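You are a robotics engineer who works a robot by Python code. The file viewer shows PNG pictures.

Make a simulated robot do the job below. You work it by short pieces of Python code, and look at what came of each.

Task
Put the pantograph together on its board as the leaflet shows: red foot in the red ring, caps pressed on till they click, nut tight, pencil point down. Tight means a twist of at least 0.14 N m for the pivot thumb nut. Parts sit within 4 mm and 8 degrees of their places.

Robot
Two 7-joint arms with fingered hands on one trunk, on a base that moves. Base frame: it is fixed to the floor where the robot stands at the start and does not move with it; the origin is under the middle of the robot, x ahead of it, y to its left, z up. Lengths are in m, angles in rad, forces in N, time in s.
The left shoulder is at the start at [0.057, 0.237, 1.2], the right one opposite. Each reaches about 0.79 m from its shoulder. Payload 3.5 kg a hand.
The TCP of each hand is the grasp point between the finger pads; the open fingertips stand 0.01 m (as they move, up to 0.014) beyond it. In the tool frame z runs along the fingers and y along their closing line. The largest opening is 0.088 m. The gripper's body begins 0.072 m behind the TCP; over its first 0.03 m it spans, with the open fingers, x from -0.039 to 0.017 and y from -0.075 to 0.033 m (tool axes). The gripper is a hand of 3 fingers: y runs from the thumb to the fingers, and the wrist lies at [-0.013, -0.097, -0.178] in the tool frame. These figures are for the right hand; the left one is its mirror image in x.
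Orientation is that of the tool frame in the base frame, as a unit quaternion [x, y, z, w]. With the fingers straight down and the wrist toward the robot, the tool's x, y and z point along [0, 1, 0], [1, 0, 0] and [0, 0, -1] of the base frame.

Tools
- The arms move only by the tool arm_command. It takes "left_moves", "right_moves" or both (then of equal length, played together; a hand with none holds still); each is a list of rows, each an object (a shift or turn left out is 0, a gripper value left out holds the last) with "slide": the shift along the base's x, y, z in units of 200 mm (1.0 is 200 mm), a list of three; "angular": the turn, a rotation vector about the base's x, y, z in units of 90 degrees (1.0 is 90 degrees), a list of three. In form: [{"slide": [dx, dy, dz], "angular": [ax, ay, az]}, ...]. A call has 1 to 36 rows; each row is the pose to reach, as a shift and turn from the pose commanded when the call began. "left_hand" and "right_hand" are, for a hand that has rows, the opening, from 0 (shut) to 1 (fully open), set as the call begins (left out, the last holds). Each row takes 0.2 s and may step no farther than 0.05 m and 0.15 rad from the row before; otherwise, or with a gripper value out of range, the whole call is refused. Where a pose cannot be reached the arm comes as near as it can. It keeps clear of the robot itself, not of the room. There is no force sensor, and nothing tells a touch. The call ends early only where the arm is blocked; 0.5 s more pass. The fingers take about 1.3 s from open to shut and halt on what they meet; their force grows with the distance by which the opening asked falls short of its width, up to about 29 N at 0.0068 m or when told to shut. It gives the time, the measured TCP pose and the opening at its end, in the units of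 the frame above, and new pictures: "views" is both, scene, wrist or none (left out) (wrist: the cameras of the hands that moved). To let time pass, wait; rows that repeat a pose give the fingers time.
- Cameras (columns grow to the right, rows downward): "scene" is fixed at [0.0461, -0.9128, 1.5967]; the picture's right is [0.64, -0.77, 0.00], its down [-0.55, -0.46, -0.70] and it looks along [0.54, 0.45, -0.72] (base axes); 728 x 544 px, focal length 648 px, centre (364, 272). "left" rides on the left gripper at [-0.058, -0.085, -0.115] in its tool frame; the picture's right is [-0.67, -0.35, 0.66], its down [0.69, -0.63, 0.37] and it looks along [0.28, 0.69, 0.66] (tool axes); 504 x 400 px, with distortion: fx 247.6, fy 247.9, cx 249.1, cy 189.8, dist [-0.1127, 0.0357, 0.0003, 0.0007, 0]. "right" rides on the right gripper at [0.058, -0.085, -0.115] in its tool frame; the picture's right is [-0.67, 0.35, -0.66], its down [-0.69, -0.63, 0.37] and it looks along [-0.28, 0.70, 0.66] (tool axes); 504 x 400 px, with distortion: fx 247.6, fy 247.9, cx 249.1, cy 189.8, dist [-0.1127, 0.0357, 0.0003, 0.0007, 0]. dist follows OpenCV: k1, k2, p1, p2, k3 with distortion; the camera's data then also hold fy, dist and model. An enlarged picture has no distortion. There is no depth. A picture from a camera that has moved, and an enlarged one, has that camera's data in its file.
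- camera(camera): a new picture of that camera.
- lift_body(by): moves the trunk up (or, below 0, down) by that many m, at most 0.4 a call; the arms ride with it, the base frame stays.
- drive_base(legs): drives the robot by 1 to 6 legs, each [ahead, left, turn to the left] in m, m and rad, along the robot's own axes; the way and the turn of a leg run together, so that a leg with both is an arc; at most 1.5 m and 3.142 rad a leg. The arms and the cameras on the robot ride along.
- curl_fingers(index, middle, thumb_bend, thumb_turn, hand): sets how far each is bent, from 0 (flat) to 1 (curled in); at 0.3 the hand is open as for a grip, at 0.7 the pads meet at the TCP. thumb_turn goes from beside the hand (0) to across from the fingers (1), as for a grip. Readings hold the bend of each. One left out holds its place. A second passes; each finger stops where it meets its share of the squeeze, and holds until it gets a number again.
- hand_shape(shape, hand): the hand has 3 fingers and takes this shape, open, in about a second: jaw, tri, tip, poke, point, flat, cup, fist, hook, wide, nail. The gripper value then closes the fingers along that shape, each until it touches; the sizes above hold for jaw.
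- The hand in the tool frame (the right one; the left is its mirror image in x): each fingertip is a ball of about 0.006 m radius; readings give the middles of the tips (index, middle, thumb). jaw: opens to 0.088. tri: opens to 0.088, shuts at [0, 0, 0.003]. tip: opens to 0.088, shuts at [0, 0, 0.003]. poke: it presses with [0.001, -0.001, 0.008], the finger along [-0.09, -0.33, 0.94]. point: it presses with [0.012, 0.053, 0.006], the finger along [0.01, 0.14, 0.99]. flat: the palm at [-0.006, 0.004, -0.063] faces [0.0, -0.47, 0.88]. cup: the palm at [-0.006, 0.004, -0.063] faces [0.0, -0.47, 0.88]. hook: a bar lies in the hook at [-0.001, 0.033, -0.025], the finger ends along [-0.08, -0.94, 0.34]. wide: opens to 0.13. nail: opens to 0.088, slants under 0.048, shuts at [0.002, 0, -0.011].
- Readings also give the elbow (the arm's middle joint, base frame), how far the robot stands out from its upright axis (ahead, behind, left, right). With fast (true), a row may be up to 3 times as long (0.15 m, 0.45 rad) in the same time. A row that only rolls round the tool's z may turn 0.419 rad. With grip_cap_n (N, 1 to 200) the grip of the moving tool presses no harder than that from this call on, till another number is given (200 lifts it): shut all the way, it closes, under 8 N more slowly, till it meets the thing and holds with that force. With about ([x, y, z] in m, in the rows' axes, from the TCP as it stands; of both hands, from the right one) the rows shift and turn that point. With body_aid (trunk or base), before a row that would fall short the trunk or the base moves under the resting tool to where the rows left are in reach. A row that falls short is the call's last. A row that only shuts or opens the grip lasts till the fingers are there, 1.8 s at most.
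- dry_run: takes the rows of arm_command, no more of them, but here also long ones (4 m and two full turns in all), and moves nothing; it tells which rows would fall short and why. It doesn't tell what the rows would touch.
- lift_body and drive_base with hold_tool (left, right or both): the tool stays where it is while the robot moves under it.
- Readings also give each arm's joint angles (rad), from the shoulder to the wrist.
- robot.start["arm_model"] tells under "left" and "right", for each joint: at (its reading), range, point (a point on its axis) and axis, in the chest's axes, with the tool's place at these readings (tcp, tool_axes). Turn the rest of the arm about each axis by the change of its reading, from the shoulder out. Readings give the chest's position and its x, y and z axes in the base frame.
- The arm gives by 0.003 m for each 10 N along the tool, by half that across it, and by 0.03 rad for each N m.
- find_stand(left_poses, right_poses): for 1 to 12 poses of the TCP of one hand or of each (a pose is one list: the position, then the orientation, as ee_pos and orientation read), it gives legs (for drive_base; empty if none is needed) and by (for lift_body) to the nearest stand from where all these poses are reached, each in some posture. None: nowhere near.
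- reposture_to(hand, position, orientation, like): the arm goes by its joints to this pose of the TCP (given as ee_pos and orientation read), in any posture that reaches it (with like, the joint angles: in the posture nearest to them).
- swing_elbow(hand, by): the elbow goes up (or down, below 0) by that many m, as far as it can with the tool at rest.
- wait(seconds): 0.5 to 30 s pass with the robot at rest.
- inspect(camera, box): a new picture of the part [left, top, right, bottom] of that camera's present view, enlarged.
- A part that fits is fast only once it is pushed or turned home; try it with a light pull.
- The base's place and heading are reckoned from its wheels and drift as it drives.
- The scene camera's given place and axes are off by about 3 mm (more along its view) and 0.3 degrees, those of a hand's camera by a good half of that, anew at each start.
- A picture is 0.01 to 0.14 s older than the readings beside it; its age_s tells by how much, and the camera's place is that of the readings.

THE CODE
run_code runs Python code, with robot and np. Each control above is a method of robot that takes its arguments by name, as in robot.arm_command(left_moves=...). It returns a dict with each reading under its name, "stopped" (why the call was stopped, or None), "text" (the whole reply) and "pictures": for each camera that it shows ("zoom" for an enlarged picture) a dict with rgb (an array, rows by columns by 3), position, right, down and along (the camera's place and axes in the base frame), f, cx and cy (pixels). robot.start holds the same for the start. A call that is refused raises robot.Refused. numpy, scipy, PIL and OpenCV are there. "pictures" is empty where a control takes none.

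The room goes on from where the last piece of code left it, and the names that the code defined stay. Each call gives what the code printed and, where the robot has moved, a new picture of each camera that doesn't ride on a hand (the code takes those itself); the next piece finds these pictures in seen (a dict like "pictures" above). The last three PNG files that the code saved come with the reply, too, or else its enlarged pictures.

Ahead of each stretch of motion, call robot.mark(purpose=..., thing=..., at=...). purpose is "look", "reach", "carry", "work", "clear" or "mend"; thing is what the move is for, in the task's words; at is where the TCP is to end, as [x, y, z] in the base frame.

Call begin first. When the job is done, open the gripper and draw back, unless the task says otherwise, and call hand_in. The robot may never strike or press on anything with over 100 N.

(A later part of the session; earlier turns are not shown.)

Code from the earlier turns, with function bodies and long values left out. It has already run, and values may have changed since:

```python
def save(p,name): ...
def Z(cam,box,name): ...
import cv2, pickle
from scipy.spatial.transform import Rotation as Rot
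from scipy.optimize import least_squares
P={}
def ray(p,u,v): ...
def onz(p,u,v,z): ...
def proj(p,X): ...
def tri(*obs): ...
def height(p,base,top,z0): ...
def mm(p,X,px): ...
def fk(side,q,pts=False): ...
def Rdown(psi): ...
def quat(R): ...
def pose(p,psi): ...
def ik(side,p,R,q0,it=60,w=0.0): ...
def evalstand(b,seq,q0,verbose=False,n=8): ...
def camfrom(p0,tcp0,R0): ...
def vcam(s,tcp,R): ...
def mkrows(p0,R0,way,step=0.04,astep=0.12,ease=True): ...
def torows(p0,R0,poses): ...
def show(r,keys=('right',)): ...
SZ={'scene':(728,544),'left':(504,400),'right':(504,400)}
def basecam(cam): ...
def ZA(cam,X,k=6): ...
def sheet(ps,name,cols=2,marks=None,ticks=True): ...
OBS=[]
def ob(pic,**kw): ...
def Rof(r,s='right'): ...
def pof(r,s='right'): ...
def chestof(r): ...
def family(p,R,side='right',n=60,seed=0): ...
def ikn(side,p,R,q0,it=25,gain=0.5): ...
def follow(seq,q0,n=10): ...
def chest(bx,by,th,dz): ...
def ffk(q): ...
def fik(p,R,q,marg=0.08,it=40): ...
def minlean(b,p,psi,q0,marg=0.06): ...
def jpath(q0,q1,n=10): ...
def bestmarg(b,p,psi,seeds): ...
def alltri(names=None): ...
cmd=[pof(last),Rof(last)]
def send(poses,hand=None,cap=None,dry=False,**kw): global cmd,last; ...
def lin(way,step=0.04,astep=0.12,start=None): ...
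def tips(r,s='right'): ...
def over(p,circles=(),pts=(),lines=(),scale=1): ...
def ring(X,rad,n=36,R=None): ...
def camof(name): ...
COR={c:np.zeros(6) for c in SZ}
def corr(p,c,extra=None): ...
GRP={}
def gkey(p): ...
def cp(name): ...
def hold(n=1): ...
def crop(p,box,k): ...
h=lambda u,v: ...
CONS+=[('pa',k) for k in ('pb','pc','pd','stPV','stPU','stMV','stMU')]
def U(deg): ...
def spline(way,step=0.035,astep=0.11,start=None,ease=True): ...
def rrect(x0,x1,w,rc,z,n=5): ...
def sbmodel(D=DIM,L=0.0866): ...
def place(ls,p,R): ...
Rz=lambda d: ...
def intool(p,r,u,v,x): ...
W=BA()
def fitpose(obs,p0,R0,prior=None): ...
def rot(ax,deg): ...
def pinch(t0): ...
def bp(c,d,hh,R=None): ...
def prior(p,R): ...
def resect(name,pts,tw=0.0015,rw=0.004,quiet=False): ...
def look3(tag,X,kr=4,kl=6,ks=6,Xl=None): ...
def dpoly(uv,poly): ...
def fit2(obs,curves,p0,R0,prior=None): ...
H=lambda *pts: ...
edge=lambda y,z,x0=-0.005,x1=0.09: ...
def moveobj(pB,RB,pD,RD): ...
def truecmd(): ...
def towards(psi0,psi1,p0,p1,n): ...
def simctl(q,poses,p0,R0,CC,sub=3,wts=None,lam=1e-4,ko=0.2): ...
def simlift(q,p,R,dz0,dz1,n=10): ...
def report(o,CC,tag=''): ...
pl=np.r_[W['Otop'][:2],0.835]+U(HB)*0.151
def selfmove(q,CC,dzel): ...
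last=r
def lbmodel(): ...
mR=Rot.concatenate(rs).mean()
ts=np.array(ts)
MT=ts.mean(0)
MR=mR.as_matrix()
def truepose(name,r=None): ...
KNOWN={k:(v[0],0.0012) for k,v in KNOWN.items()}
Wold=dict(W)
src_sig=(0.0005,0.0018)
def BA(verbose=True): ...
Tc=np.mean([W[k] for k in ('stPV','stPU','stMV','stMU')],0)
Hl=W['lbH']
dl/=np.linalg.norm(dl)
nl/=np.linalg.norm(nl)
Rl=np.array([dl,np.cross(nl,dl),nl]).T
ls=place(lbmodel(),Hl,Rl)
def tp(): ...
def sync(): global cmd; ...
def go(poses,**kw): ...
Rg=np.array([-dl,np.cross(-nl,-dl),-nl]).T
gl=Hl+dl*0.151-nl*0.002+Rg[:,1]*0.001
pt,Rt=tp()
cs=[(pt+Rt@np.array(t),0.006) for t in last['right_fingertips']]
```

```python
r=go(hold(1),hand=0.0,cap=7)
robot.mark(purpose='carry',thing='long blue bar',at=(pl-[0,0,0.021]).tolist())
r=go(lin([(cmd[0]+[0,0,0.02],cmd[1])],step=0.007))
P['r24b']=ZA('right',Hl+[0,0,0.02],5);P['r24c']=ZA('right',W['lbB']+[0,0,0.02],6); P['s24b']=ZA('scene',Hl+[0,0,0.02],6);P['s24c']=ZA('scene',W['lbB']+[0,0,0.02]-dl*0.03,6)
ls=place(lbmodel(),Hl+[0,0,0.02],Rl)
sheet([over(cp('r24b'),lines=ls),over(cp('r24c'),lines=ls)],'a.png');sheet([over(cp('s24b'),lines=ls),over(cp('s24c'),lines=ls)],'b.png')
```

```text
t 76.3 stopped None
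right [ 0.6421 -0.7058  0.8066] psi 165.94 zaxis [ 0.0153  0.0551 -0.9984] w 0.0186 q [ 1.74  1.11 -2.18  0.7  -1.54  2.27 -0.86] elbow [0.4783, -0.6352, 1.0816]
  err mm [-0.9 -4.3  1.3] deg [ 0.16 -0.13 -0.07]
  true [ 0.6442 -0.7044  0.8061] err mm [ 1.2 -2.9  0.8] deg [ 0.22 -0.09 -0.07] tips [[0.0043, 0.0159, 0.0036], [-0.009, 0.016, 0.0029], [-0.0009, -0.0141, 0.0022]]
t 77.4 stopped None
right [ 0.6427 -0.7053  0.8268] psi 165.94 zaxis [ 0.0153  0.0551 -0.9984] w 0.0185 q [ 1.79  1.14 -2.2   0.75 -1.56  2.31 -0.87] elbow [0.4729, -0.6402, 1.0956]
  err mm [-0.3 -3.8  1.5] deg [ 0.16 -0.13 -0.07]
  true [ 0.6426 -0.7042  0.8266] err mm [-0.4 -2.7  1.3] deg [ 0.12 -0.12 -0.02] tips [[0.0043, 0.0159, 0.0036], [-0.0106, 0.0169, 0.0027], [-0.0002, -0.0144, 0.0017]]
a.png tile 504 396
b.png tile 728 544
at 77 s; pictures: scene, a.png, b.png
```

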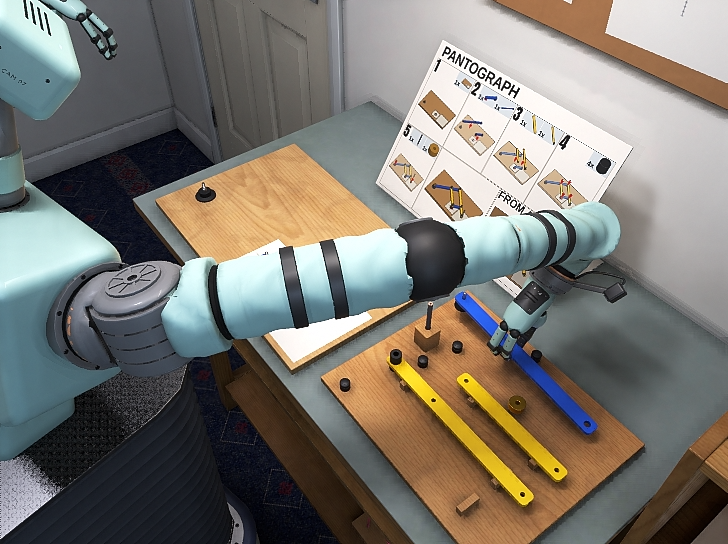

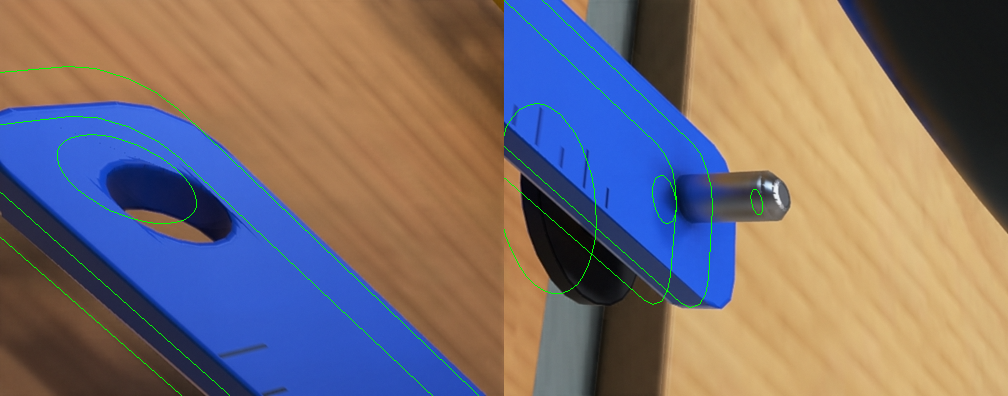

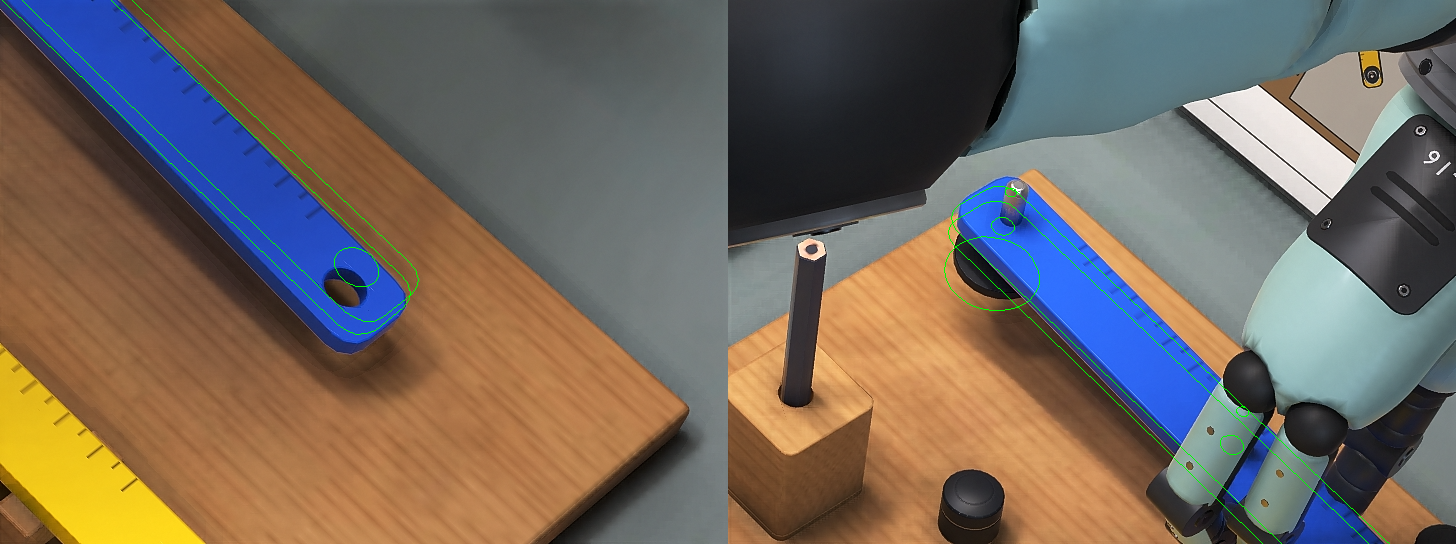

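```python
LB=0.2598
obs=[('r24b',(0,0,0),(170,203)),('s24b',(0,0,0),(345.5,288)),('r24c',(LB,0,0.014),(782-504,196)),('s24c',(LB,0,0.014),(1018-728,186))]
curves=[('r24c',ring((LB,0,0),0.003),[(678-504,195),(684-504,175),(692-504,222)]),('s24c',ring((LB,0,0),0.003),[(1001-728,215),(1012-728,226),(1023-728,220)])]
pB,RB=fit2(obs,curves,Hl+[0,0,0.02],Rl)
pt,Rt=tp(); 
def inhand(pB,RB,pt,Rt):
    Rr=Rt.T@RB; p=Rt.T@(pB-pt); print('in hand: origin',p,'x axis',Rr[:,0],'z axis',Rr[:,2]); return p,Rr
ih=inhand(pB,RB,pt,Rt); print('grip pt',ih[0]+ih[1]@[0.148,0,-0.003])
ls=place(lbmodel(),pB,RB); P['r24']=ZA('right',pt,3)
cs=[(pt+Rt@np.array(t),0.006) for t in last['right_fingertips']]
sheet([over(cp('r24b'),lines=ls),over(cp('r24c'),lines=ls)],'a.png');sheet([over(cp('s24b'),lines=ls),over(cp('s24c'),lines=ls)],'b.png');save(over(cp('r24'),cs,lines=ls,scale=2),'c.png')
```

```text
res [-2.7 -1.7 -5.7  2.7  1.2  0.1 -1.1 -0.8 -0.7  0.2 -1.7 -2.9 -0.2  2.4]
pose [ 0.6028 -0.8476  0.8143] yaw,pitch,roll [74.86 -5.16 -2.21]
in hand: origin [0.1492 0.0039 0.0039] x axis [-0.9992 -0.0196 -0.0337] z axis [ 0.0329  0.0387 -0.9987]
grip pt [0.0012 0.0009 0.0019]
a.png tile 504 396
b.png tile 728 544
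at 77 s; pictures: a.png, b.png, c.png
```

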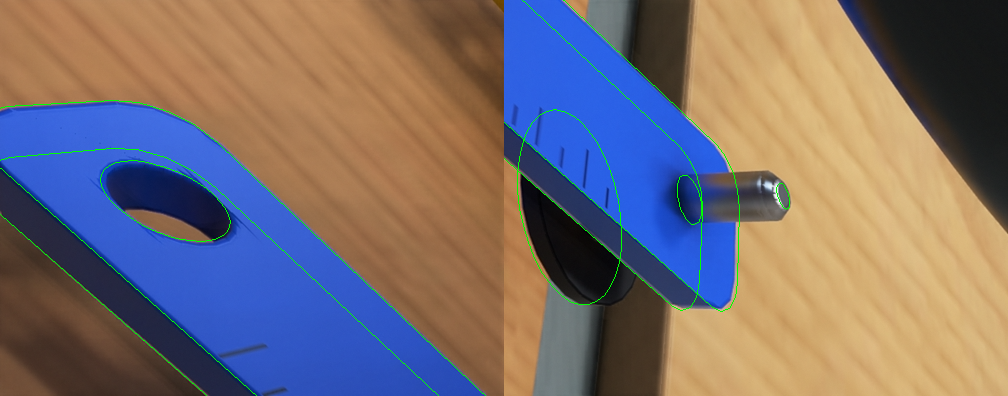

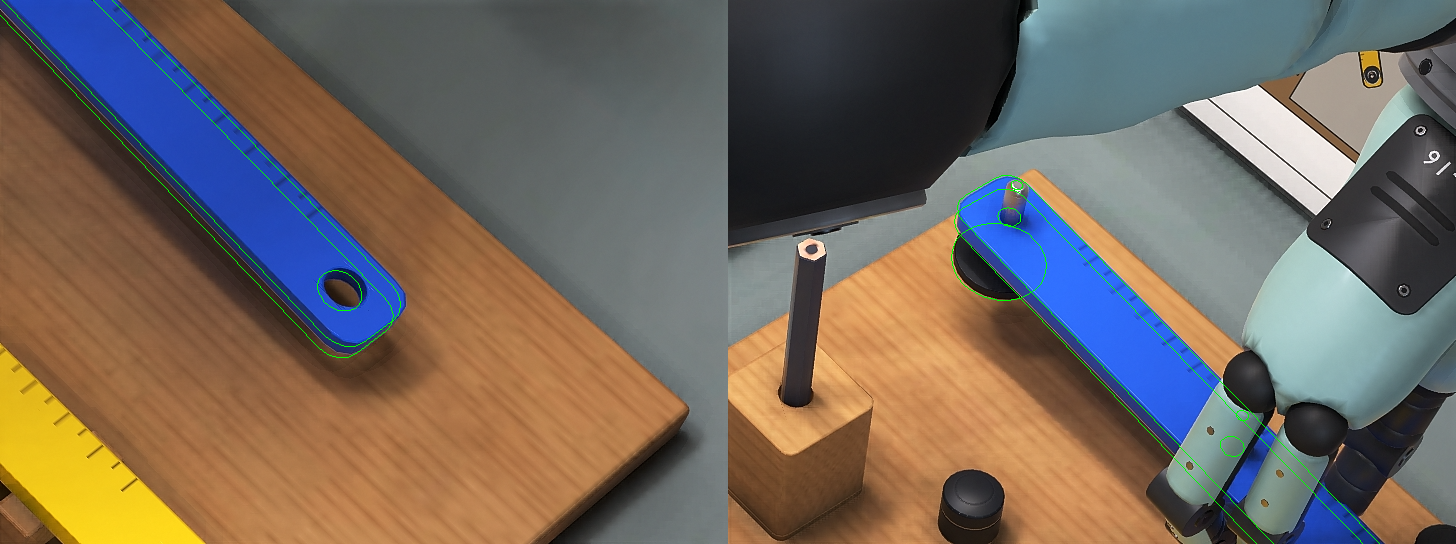

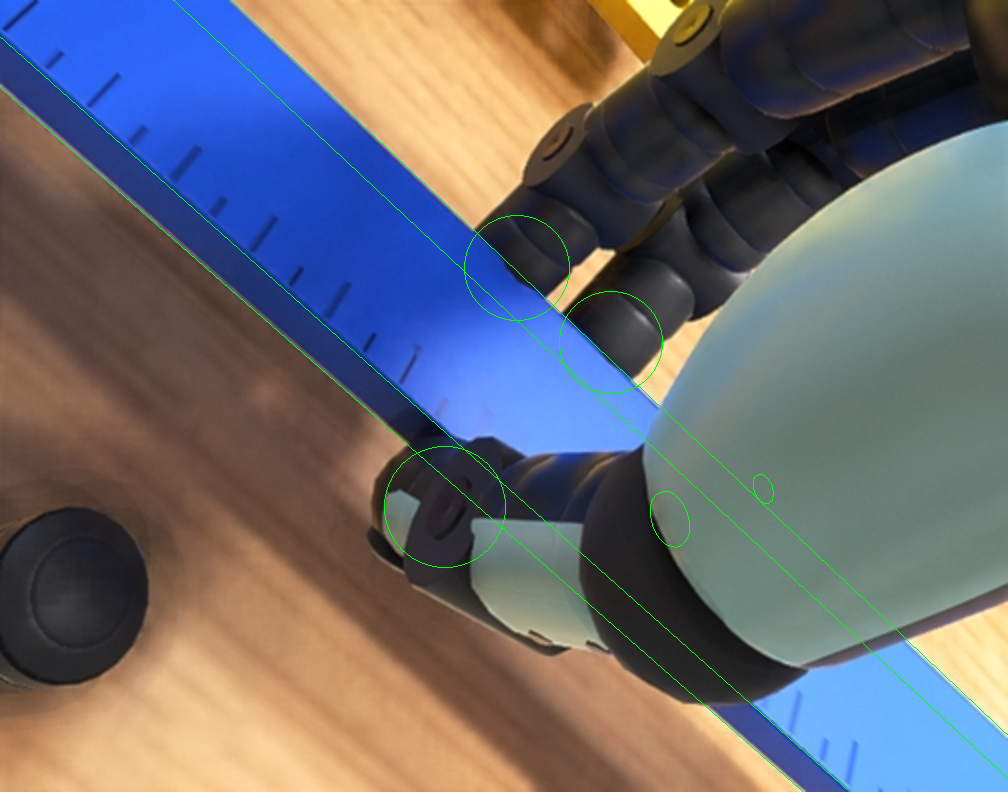

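```python
def toolfor(pD,RD,ih):
    Rt=RD@ih[1].T; return np.array(pD)-Rt@ih[0],Rt
O=np.r_[W['Otop'][:2],W['Osh'][2]]
HB=-57.2
pl,Rp=toolfor(np.r_[O[:2],W['Otop'][2]+0.006+0.008],Rz(HB),ih); print(pl,Rp[:,2])
def Rc(psi): return Rz(psi-(HB+90))@Rp
wayC=[(cmd[0]+[0,0,0.03],Rz(-1)@cmd[1],0.02),((0.652,-0.67,0.918),Rc(155),0.03),((0.635,-0.50,0.928),Rc(122))]
psC=spline(wayC); CC=chestof(last); oC=simctl(last['right_joint angles'],psC,*cmd,CC); report(oC,CC,'C')
CC1=chest(0.1275,-0.216,0,-0.035); q1=simlift(oC[-1][0],*psC[-1],-0.137,-0.035); print(q1.round(2))
for nm,wayD in {'1':[((0.62,-0.38,0.905),Rc(75)),((0.66,-0.24,0.875),Rc(42)),(pl+[0,-0.004,0.012],Rp),(pl,Rp)],'2':[((0.60,-0.40,0.905),Rc(70)),((0.63,-0.30,0.885),Rc(38)),(pl+[0,-0.004,0.012],Rp),(pl,Rp)],'3':[((0.64,-0.36,0.905),Rc(85)),(pl+[0,-0.02,0.03],Rc(38)),(pl,Rp)]}.items():
    psD=spline(wayD,start=psC[-1]); oD=simctl(q1,psD,*psC[-1],CC1); report(oD,CC1,nm)
send(psC,dry=True)
```

```text
[ 0.6863 -0.1712  0.8413] [ 0.0138  0.0489 -0.9987]
C end [ 2.01  1.34 -1.85  1.42 -1.12  1.87  0.71] maxerr 0.000 minmarg [0.94 1.22 0.19 0.68 1.18 0.2  2.05] maxstep 0.30 elbow z min 1.11
[ 1.68  1.09 -1.89  1.17 -1.04  1.73  0.58]
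1 end [ 2.13  0.15 -2.57  1.44  0.   -0.2   2.99] maxerr 0.000 minmarg [0.8  0.55 0.   0.69 1.88 1.26 0.  ] maxstep 0.24 elbow z min 1.22
2 end [ 2.13  0.15 -2.57  1.44  0.   -0.2   2.99] maxerr 0.000 minmarg [0.76 0.55 0.   0.56 1.88 1.27 0.01] maxstep 0.26 elbow z min 1.22
3 end [ 2.13  0.15 -2.57  1.44 -0.01 -0.2   3.  ] maxerr 0.000 minmarg [0.81 0.55 0.   0.88 1.89 1.27 0.  ] maxstep 0.21 elbow z min 1.21
10 every row is in reach
right fingertips at the last pose, as now bent (base frame): [[0.621, -0.493, 0.926], [0.634, -0.484, 0.927], [0.642, -0.516, 0.927]]
at 77 s; pictures: scene
```

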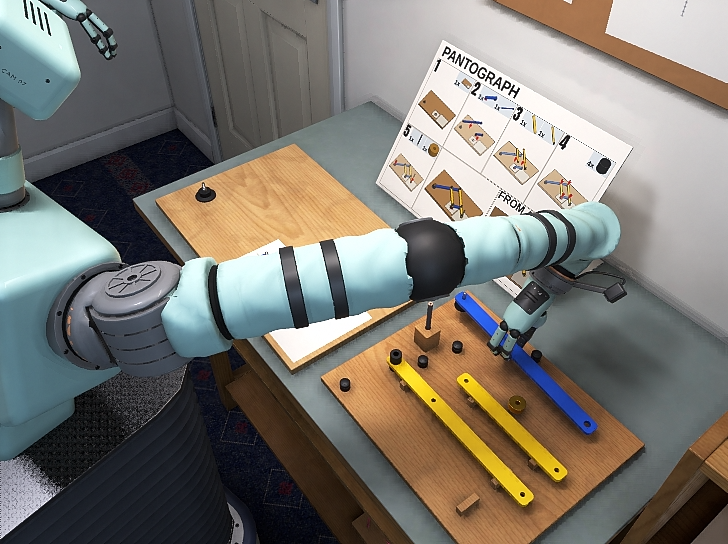

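```python
r=go(psC)
r=robot.lift_body(by=0.10,hold_tool='both'); last=r; show(r); print(r['right_fingertips'],r['chest position'])
pt,Rt=tp(); ls=place(lbmodel(),pt+Rt@ih[0],Rt@ih[1])
P['r25b']=ZA('right',pt+Rt@ih[0],5);P['r25c']=ZA('right',pt+Rt@(ih[0]+ih[1]@[LB,0,0.014]),6)
sheet([over(cp('r25b'),lines=ls),over(cp('r25c'),lines=ls)],'a.png')
sync(); CC1=chestof(last); qn=np.array(last['right_joint angles'])
rs_=np.random.RandomState(1); res=[]
for sw in (0,0.02,0.04):
  q1=selfmove(qn,CC1,sw)
  for i in range(40):
    w1=((rs_.uniform(0.56,0.65),rs_.uniform(-0.45,-0.33),rs_.uniform(0.885,0.92)),Rc(rs_.uniform(55,100)))
    w2=((rs_.uniform(0.58,0.68),rs_.uniform(-0.34,-0.22),rs_.uniform(0.87,0.89)),Rc(rs_.uniform(25,55)))
    psD=spline([w1,w2,(pl+[0,-0.004,0.012],Rp),(pl,Rp)]); oD=simctl(q1,psD,*cmd,CC1,sub=2); Q=np.array([a for a,_ in oD])
    res.append((Q[-1][6],sw,max(e for _,e in oD),np.abs(np.diff(Q,axis=0)).max(),Q[-1].round(2),w1,w2))
res.sort(key=lambda a:a[0])
for a in res[:8]+[a for a in res if a[1]==0][:4]: print(a[1],round(a[2],4),round(a[3],2),a[4],np.round(a[5][0],3),round(np.degrees(np.arctan2(a[5][1][1,1],a[5][1][0,1]))),np.round(a[6][0],3),round(np.degrees(np.arctan2(a[6][1][1,1],a[6][1][0,1]))))
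```

```text
t 79.9 stopped None
right [ 0.6315 -0.5018  0.9312] psi 122.85 zaxis [-0.0432  0.0123 -0.999 ] w 0.0187 q [ 1.88  1.36 -1.65  1.44 -1.22  1.9   0.77] elbow [0.4307, -0.6737, 1.1418]
  err mm [-3.5 -1.8  3.2] deg [-0.14 -0.31 -0.27]
  true [ 0.6333 -0.5008  0.9325] err mm [-1.7 -0.8  4.5] deg [-0.04 -0.22 -0.05] tips [[0.0049, 0.0149, 0.0028], [-0.0106, 0.0169, 0.0027], [-0.0002, -0.0144, 0.0017]]
t 82.0 stopped None
right [ 0.6312 -0.5008  0.9295] psi 123.10 zaxis [-0.0463  0.0154 -0.9988] w 0.0187 q [ 1.59  1.09 -1.76  1.16 -1.12  1.75  0.61] elbow [0.4366, -0.6389, 1.2008]
[[0.0049, 0.0149, 0.0028], [-0.0106, 0.0169, 0.0027], [-0.0002, -0.0144, 0.0017]] [0.1406, -0.2159, 1.1627]
a.png tile 504 396
0.04 0.0 0.21 [ 2.01  0.24 -2.4   1.4   0.61 -0.24  2.22] [ 0.636 -0.36   0.905] 98 [ 0.586 -0.221  0.871] 32
0.04 0.0 0.22 [ 2.01  0.24 -2.4   1.4   0.6  -0.24  2.23] [ 0.567 -0.341  0.898] 80 [ 0.629 -0.324  0.874] 28
0.04 0.0 0.19 [ 2.01  0.24 -2.41  1.4   0.59 -0.24  2.25] [ 0.575 -0.432  0.903] 96 [ 0.598 -0.284  0.879] 41
0.04 0.0 0.18 [ 2.01  0.23 -2.41  1.4   0.58 -0.24  2.25] [ 0.587 -0.344  0.904] 69 [ 0.594 -0.305  0.882] 36
0.04 0.0 0.17 [ 2.01  0.23 -2.41  1.4   0.58 -0.24  2.26] [ 0.618 -0.408  0.893] 76 [ 0.618 -0.284  0.89 ] 37
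0.04 0.0 0.2 [ 2.01  0.23 -2.41  1.4   0.58 -0.24  2.26] [ 0.561 -0.351  0.915] 76 [ 0.606 -0.244  0.88 ] 30
0.04 0.0 0.18 [ 2.01  0.23 -2.41  1.4   0.58 -0.24  2.26] [ 0.577 -0.358  0.895] 66 [ 0.582 -0.292  0.878] 46
0.04 0.0 0.21 [ 2.01  0.23 -2.41  1.4   0.58 -0.24  2.26] [ 0.597 -0.418  0.888] 75 [ 0.583 -0.305  0.88 ] 55
0 0.0001 0.39 [ 2.06  0.17 -2.51  1.4   0.22 -0.2   2.71] [ 0.586 -0.434  0.886] 87 [ 0.601 -0.308  0.88 ] 28
0 0.0 0.35 [ 2.07  0.16 -2.53  1.4   0.17 -0.2   2.77] [ 0.633 -0.403  0.915] 90 [ 0.636 -0.324  0.871] 30
0 0.0001 0.33 [ 2.07  0.16 -2.53  1.4   0.16 -0.2   2.78] [ 0.598 -0.364  0.885] 70 [ 0.595 -0.329  0.874] 36
0 0.0003 0.35 [ 2.08  0.15 -2.54  1.4   0.11 -0.2   2.84] [ 0.649 -0.36   0.895] 92 [ 0.59  -0.286  0.888] 35
at 82 s; pictures: scene, a.png
```

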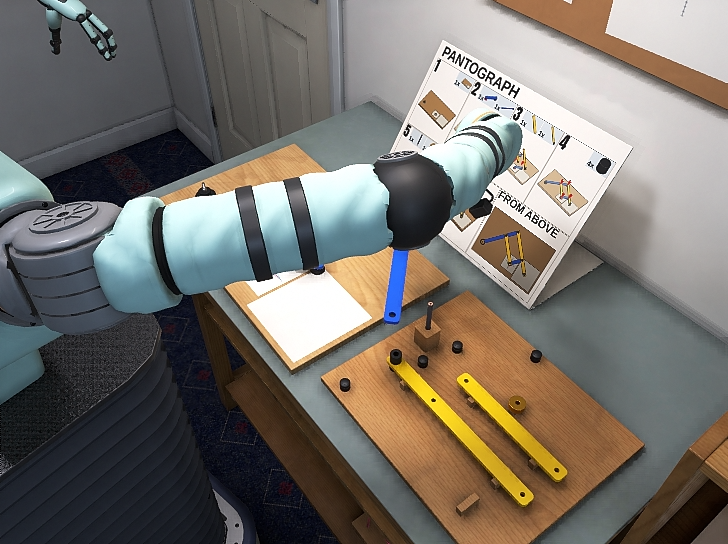

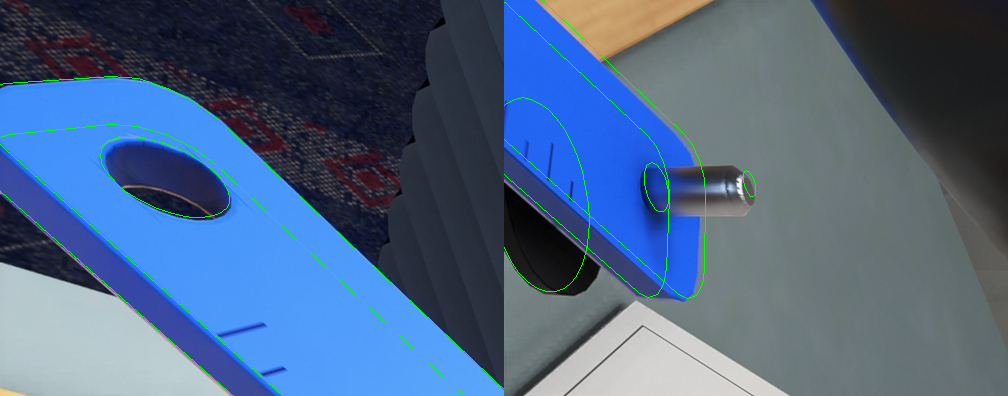

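```python
r=robot.swing_elbow(hand='right',by=0.04); last=r; show(r)
psD=spline([((0.595,-0.36,0.904),Rc(72)),((0.63,-0.27,0.88),Rc(39)),(pl+[0,-0.004,0.014],Rp,0.025),(pl,Rp,0.007)])
t=send(psD,dry=True)
if 'every row' in t:
    r=go(psD)
    X=W['Otop']+[0,0,0.003]
    P['r26']=ZA('right',X,4);P['l26']=ZA('left',X,6);P['s26']=ZA('scene',X,6)
    save(over(P['r26'],scale=2),'a.png');save(over(P['l26'],scale=2),'b.png');save(over(P['s26'],scale=2),'c.png')
```

```text
t 83.2 stopped None
right [ 0.6321 -0.5006  0.9304] psi 123.10 zaxis [-0.0463  0.0154 -0.9988] w 0.0187 q [ 1.77  1.01 -2.16  1.14 -0.8   1.65  0.49] elbow [0.4464, -0.6109, 1.2391]
20 every row is in reach
right fingertips at the last pose, as now bent (base frame): [[0.695, -0.159, 0.84], [0.704, -0.171, 0.839], [0.673, -0.18, 0.839]]
t 88.5 stopped None
right [ 0.6858 -0.1747  0.8421] psi 33.76 zaxis [ 0.012   0.048  -0.9988] w 0.0188 q [ 2.04  0.22 -2.46  1.4   0.45 -0.22  2.42] elbow [0.4807, -0.3713, 1.2463]
  err mm [-0.5 -3.5  0.8] deg [-0.05  0.11 -0.16]
  true [ 0.6869 -0.1749  0.841 ] err mm [ 0.6 -3.7 -0.3] deg [-0.06  0.17 -0.27] tips [[0.0049, 0.0149, 0.0028], [-0.009, 0.0153, 0.0027], [-0.0012, -0.0158, 0.003]]
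at 89 s; pictures: scene, a.png, b.png, c.png
```

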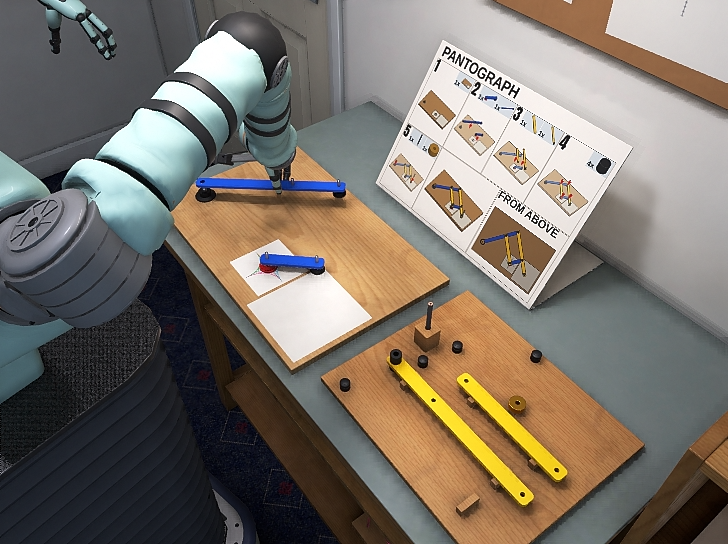

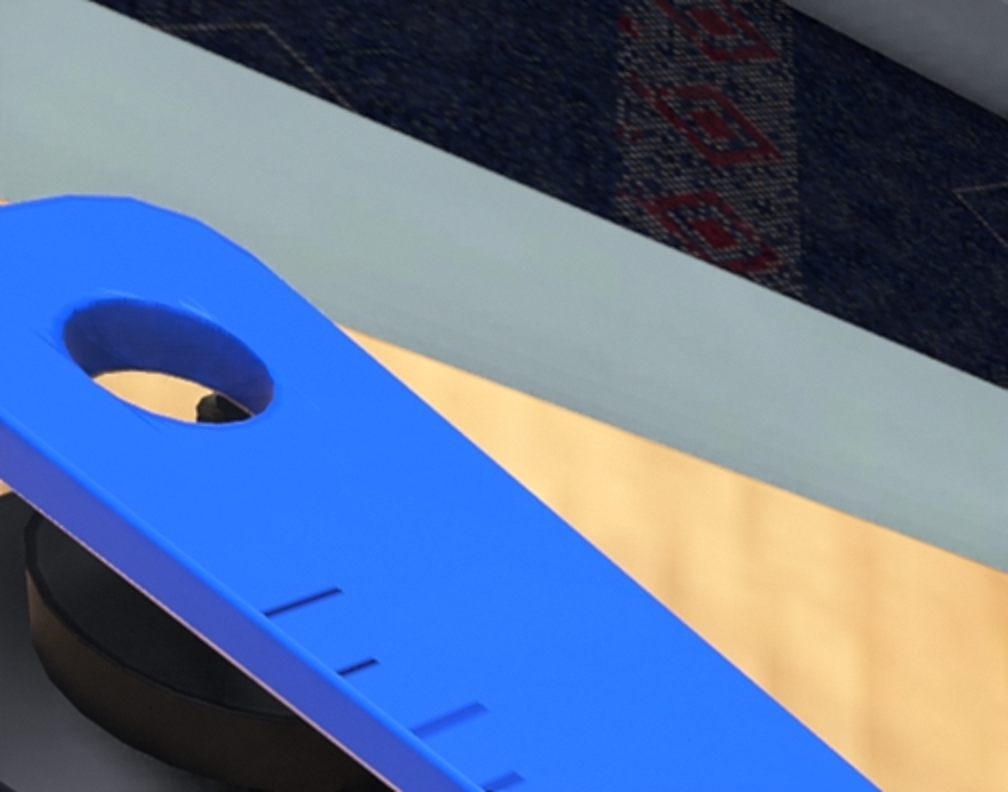

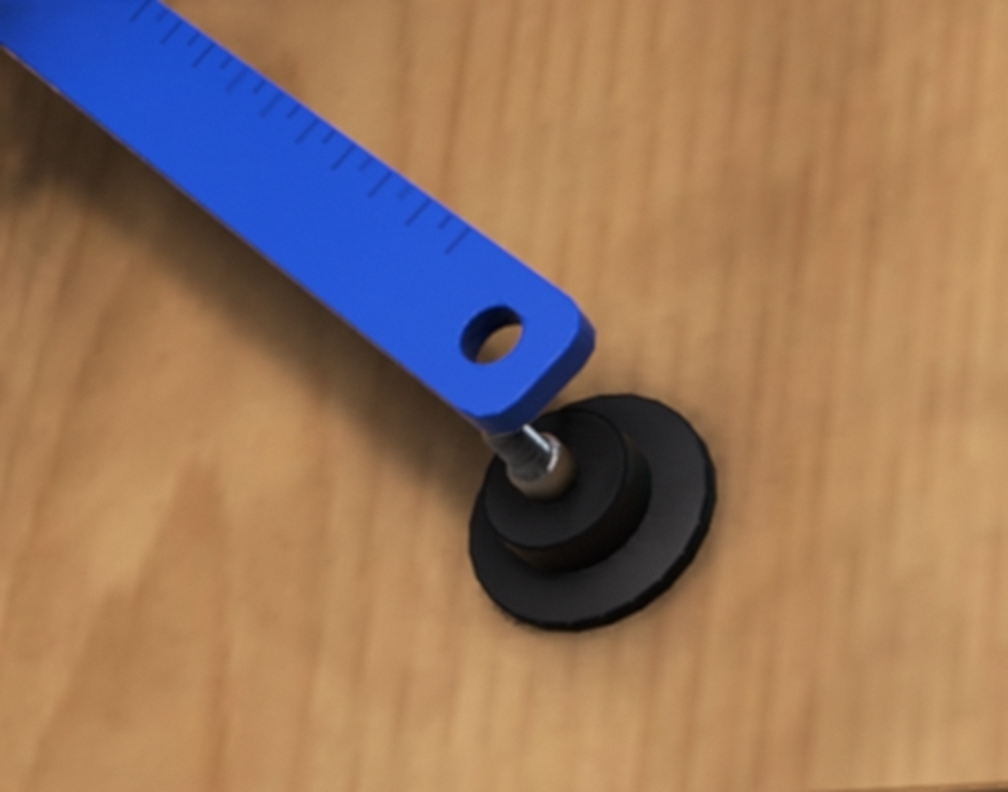

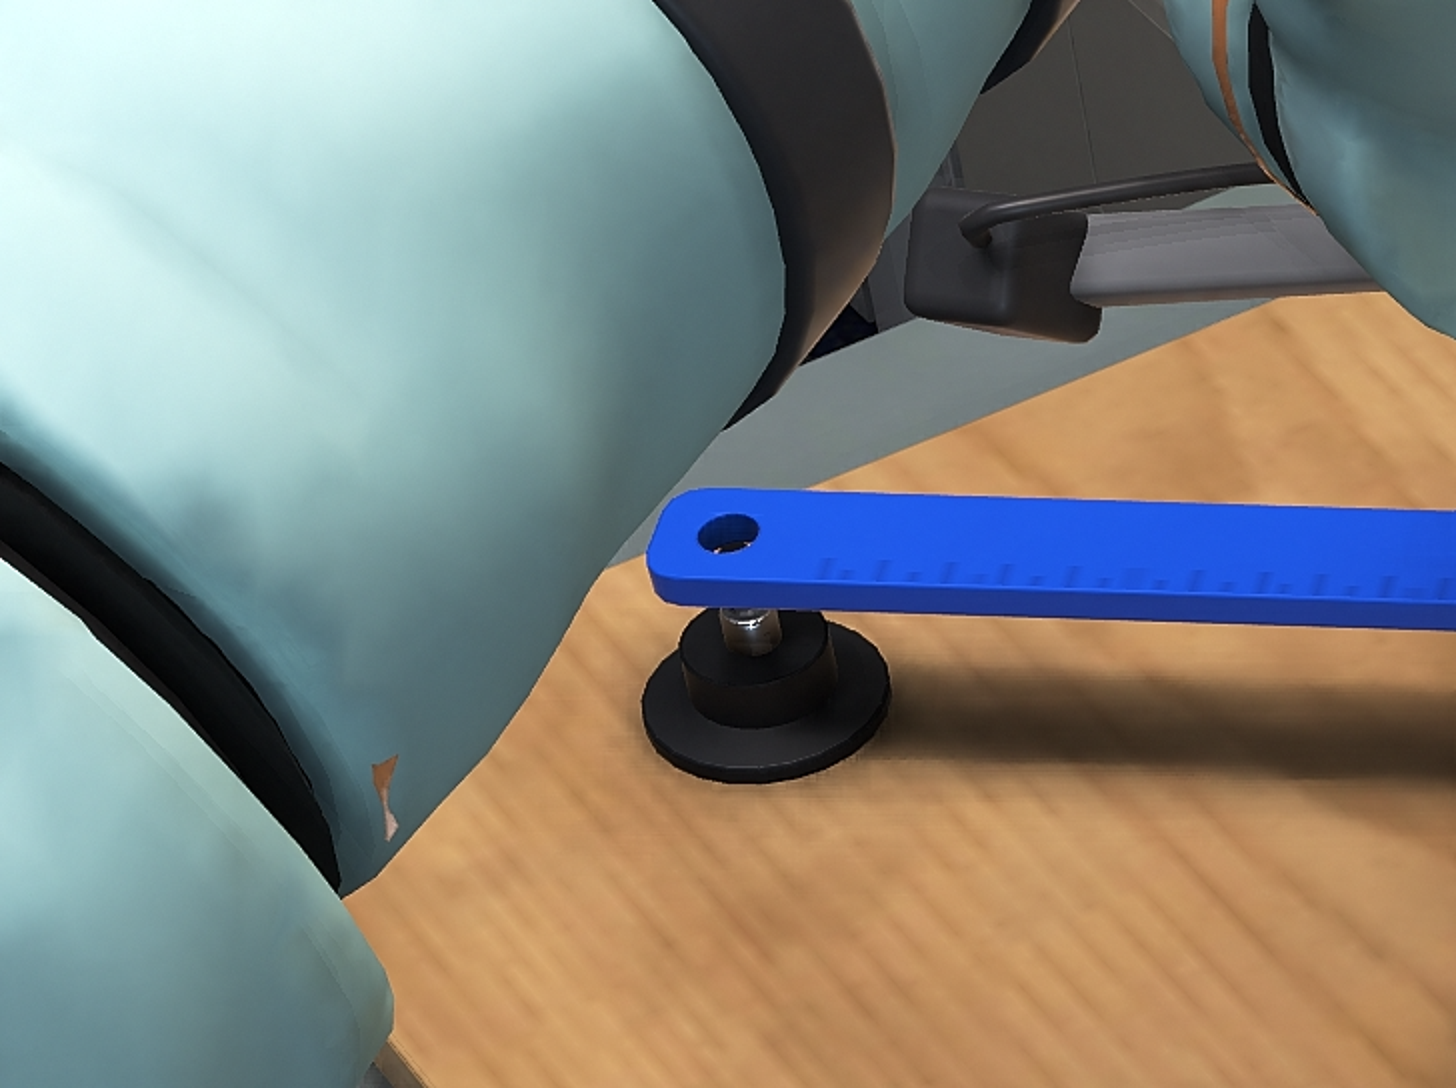

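```python
pt,Rt=tp(); pB0=pt+Rt@ih[0];RB0=Rt@ih[1]
XB=pB0+RB0@[0.22,0,0.01]
P['r26b']=ZA('right',pB0+RB0@[LB,0,0.014],6);P['l26b']=ZA('left',XB,6);P['s26b']=ZA('scene',XB,6);P['l26c']=ZA('left',Tc+U(HB)*0.043+[0,0,0.025],6);P['s26c']=ZA('scene',Tc+U(HB)*0.043+[0,0,0.025],6)
save(over(P['l26b'],scale=2),'a.png');save(over(P['s26b'],scale=2),'b.png');sheet([over(P['r26b'],scale=2),over(P['l26c'],scale=2)],'c.png')
```

```text
c.png tile 1008 792
at 89 s; pictures: a.png, b.png
```

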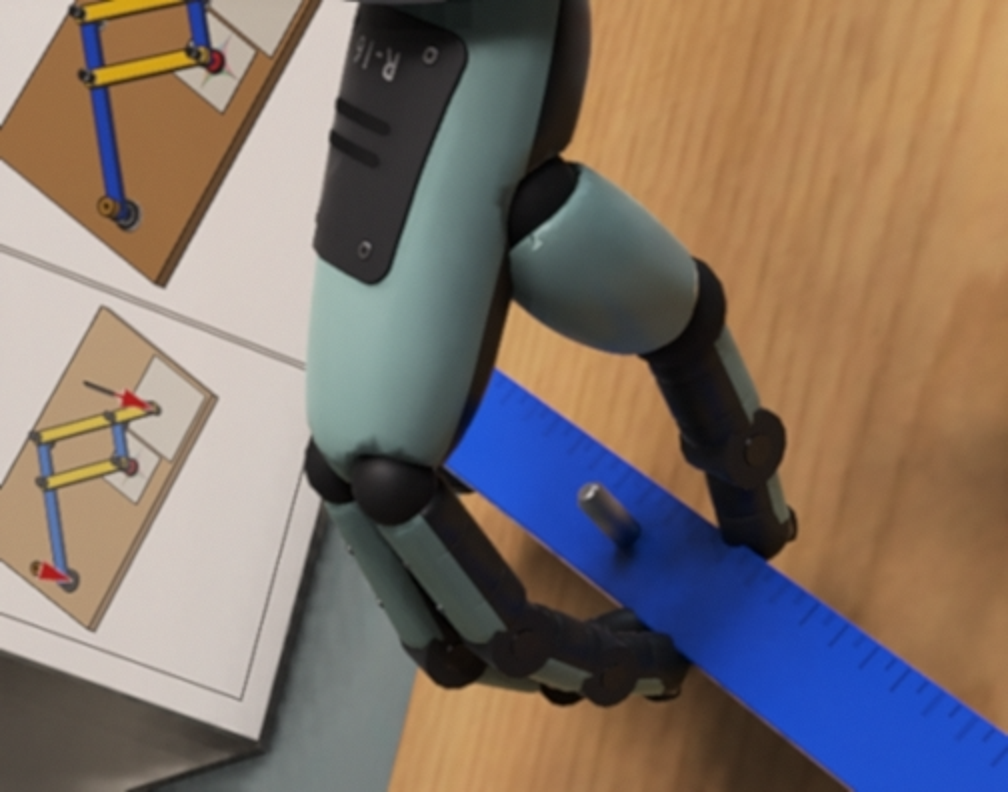

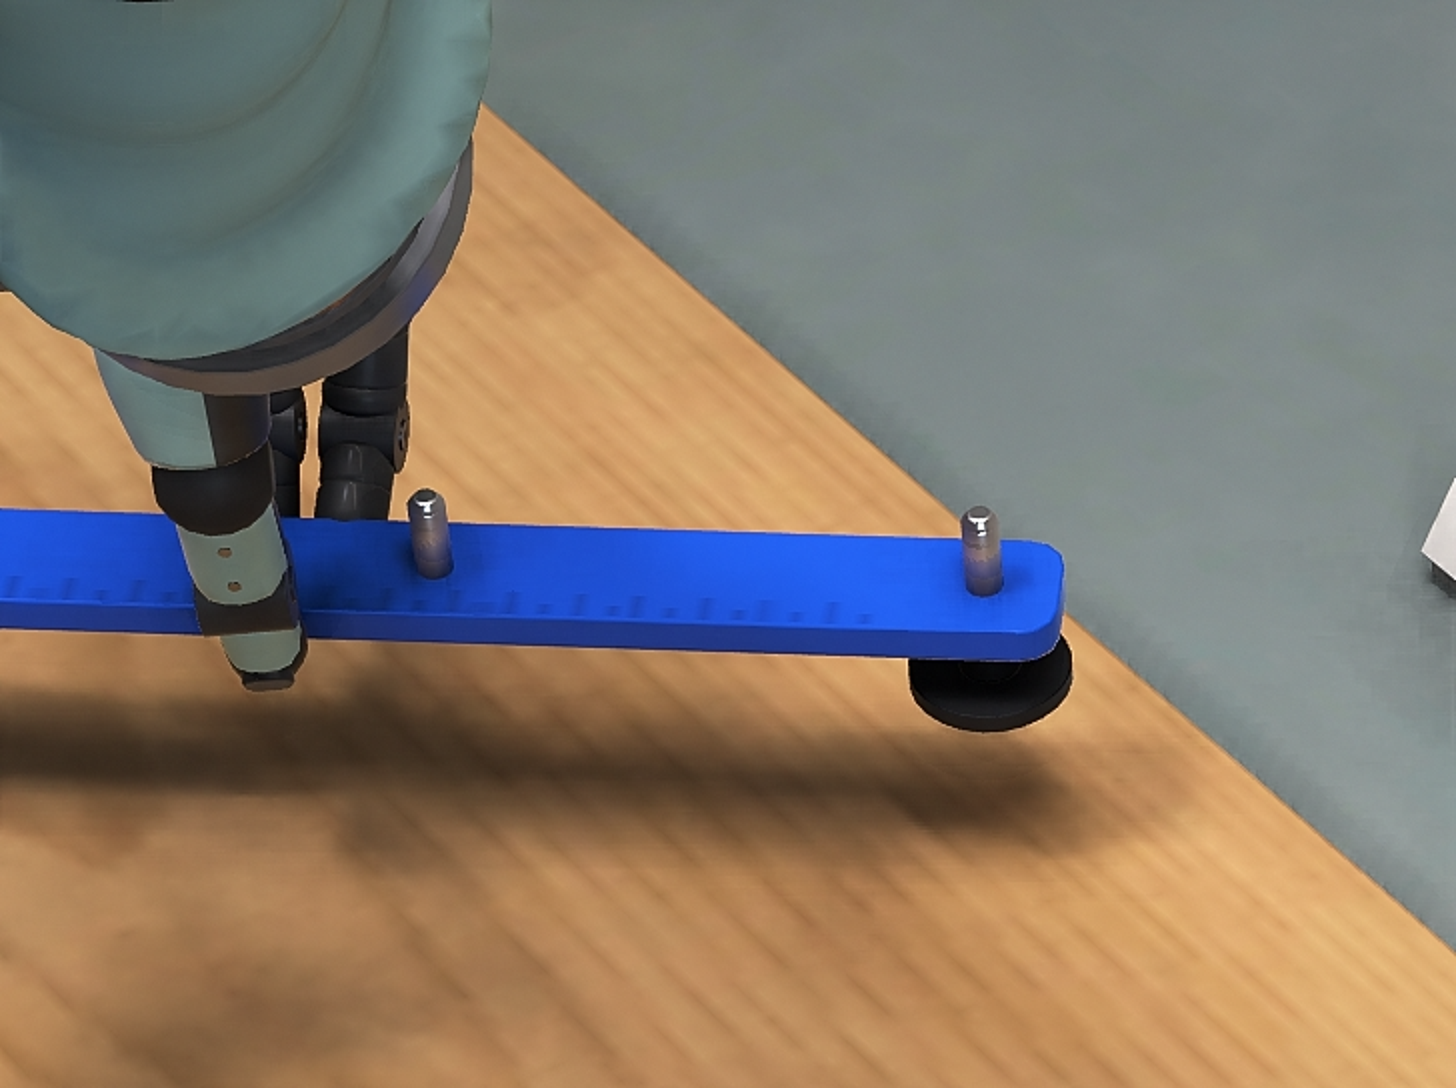

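```python
save(over(P['r26b'],scale=2),'a.png');save(over(P['l26c'],scale=2),'b.png');save(over(P['s26c'],scale=2),'c.png')
```

```text
at 89 s; pictures: a.png, b.png, c.png
```

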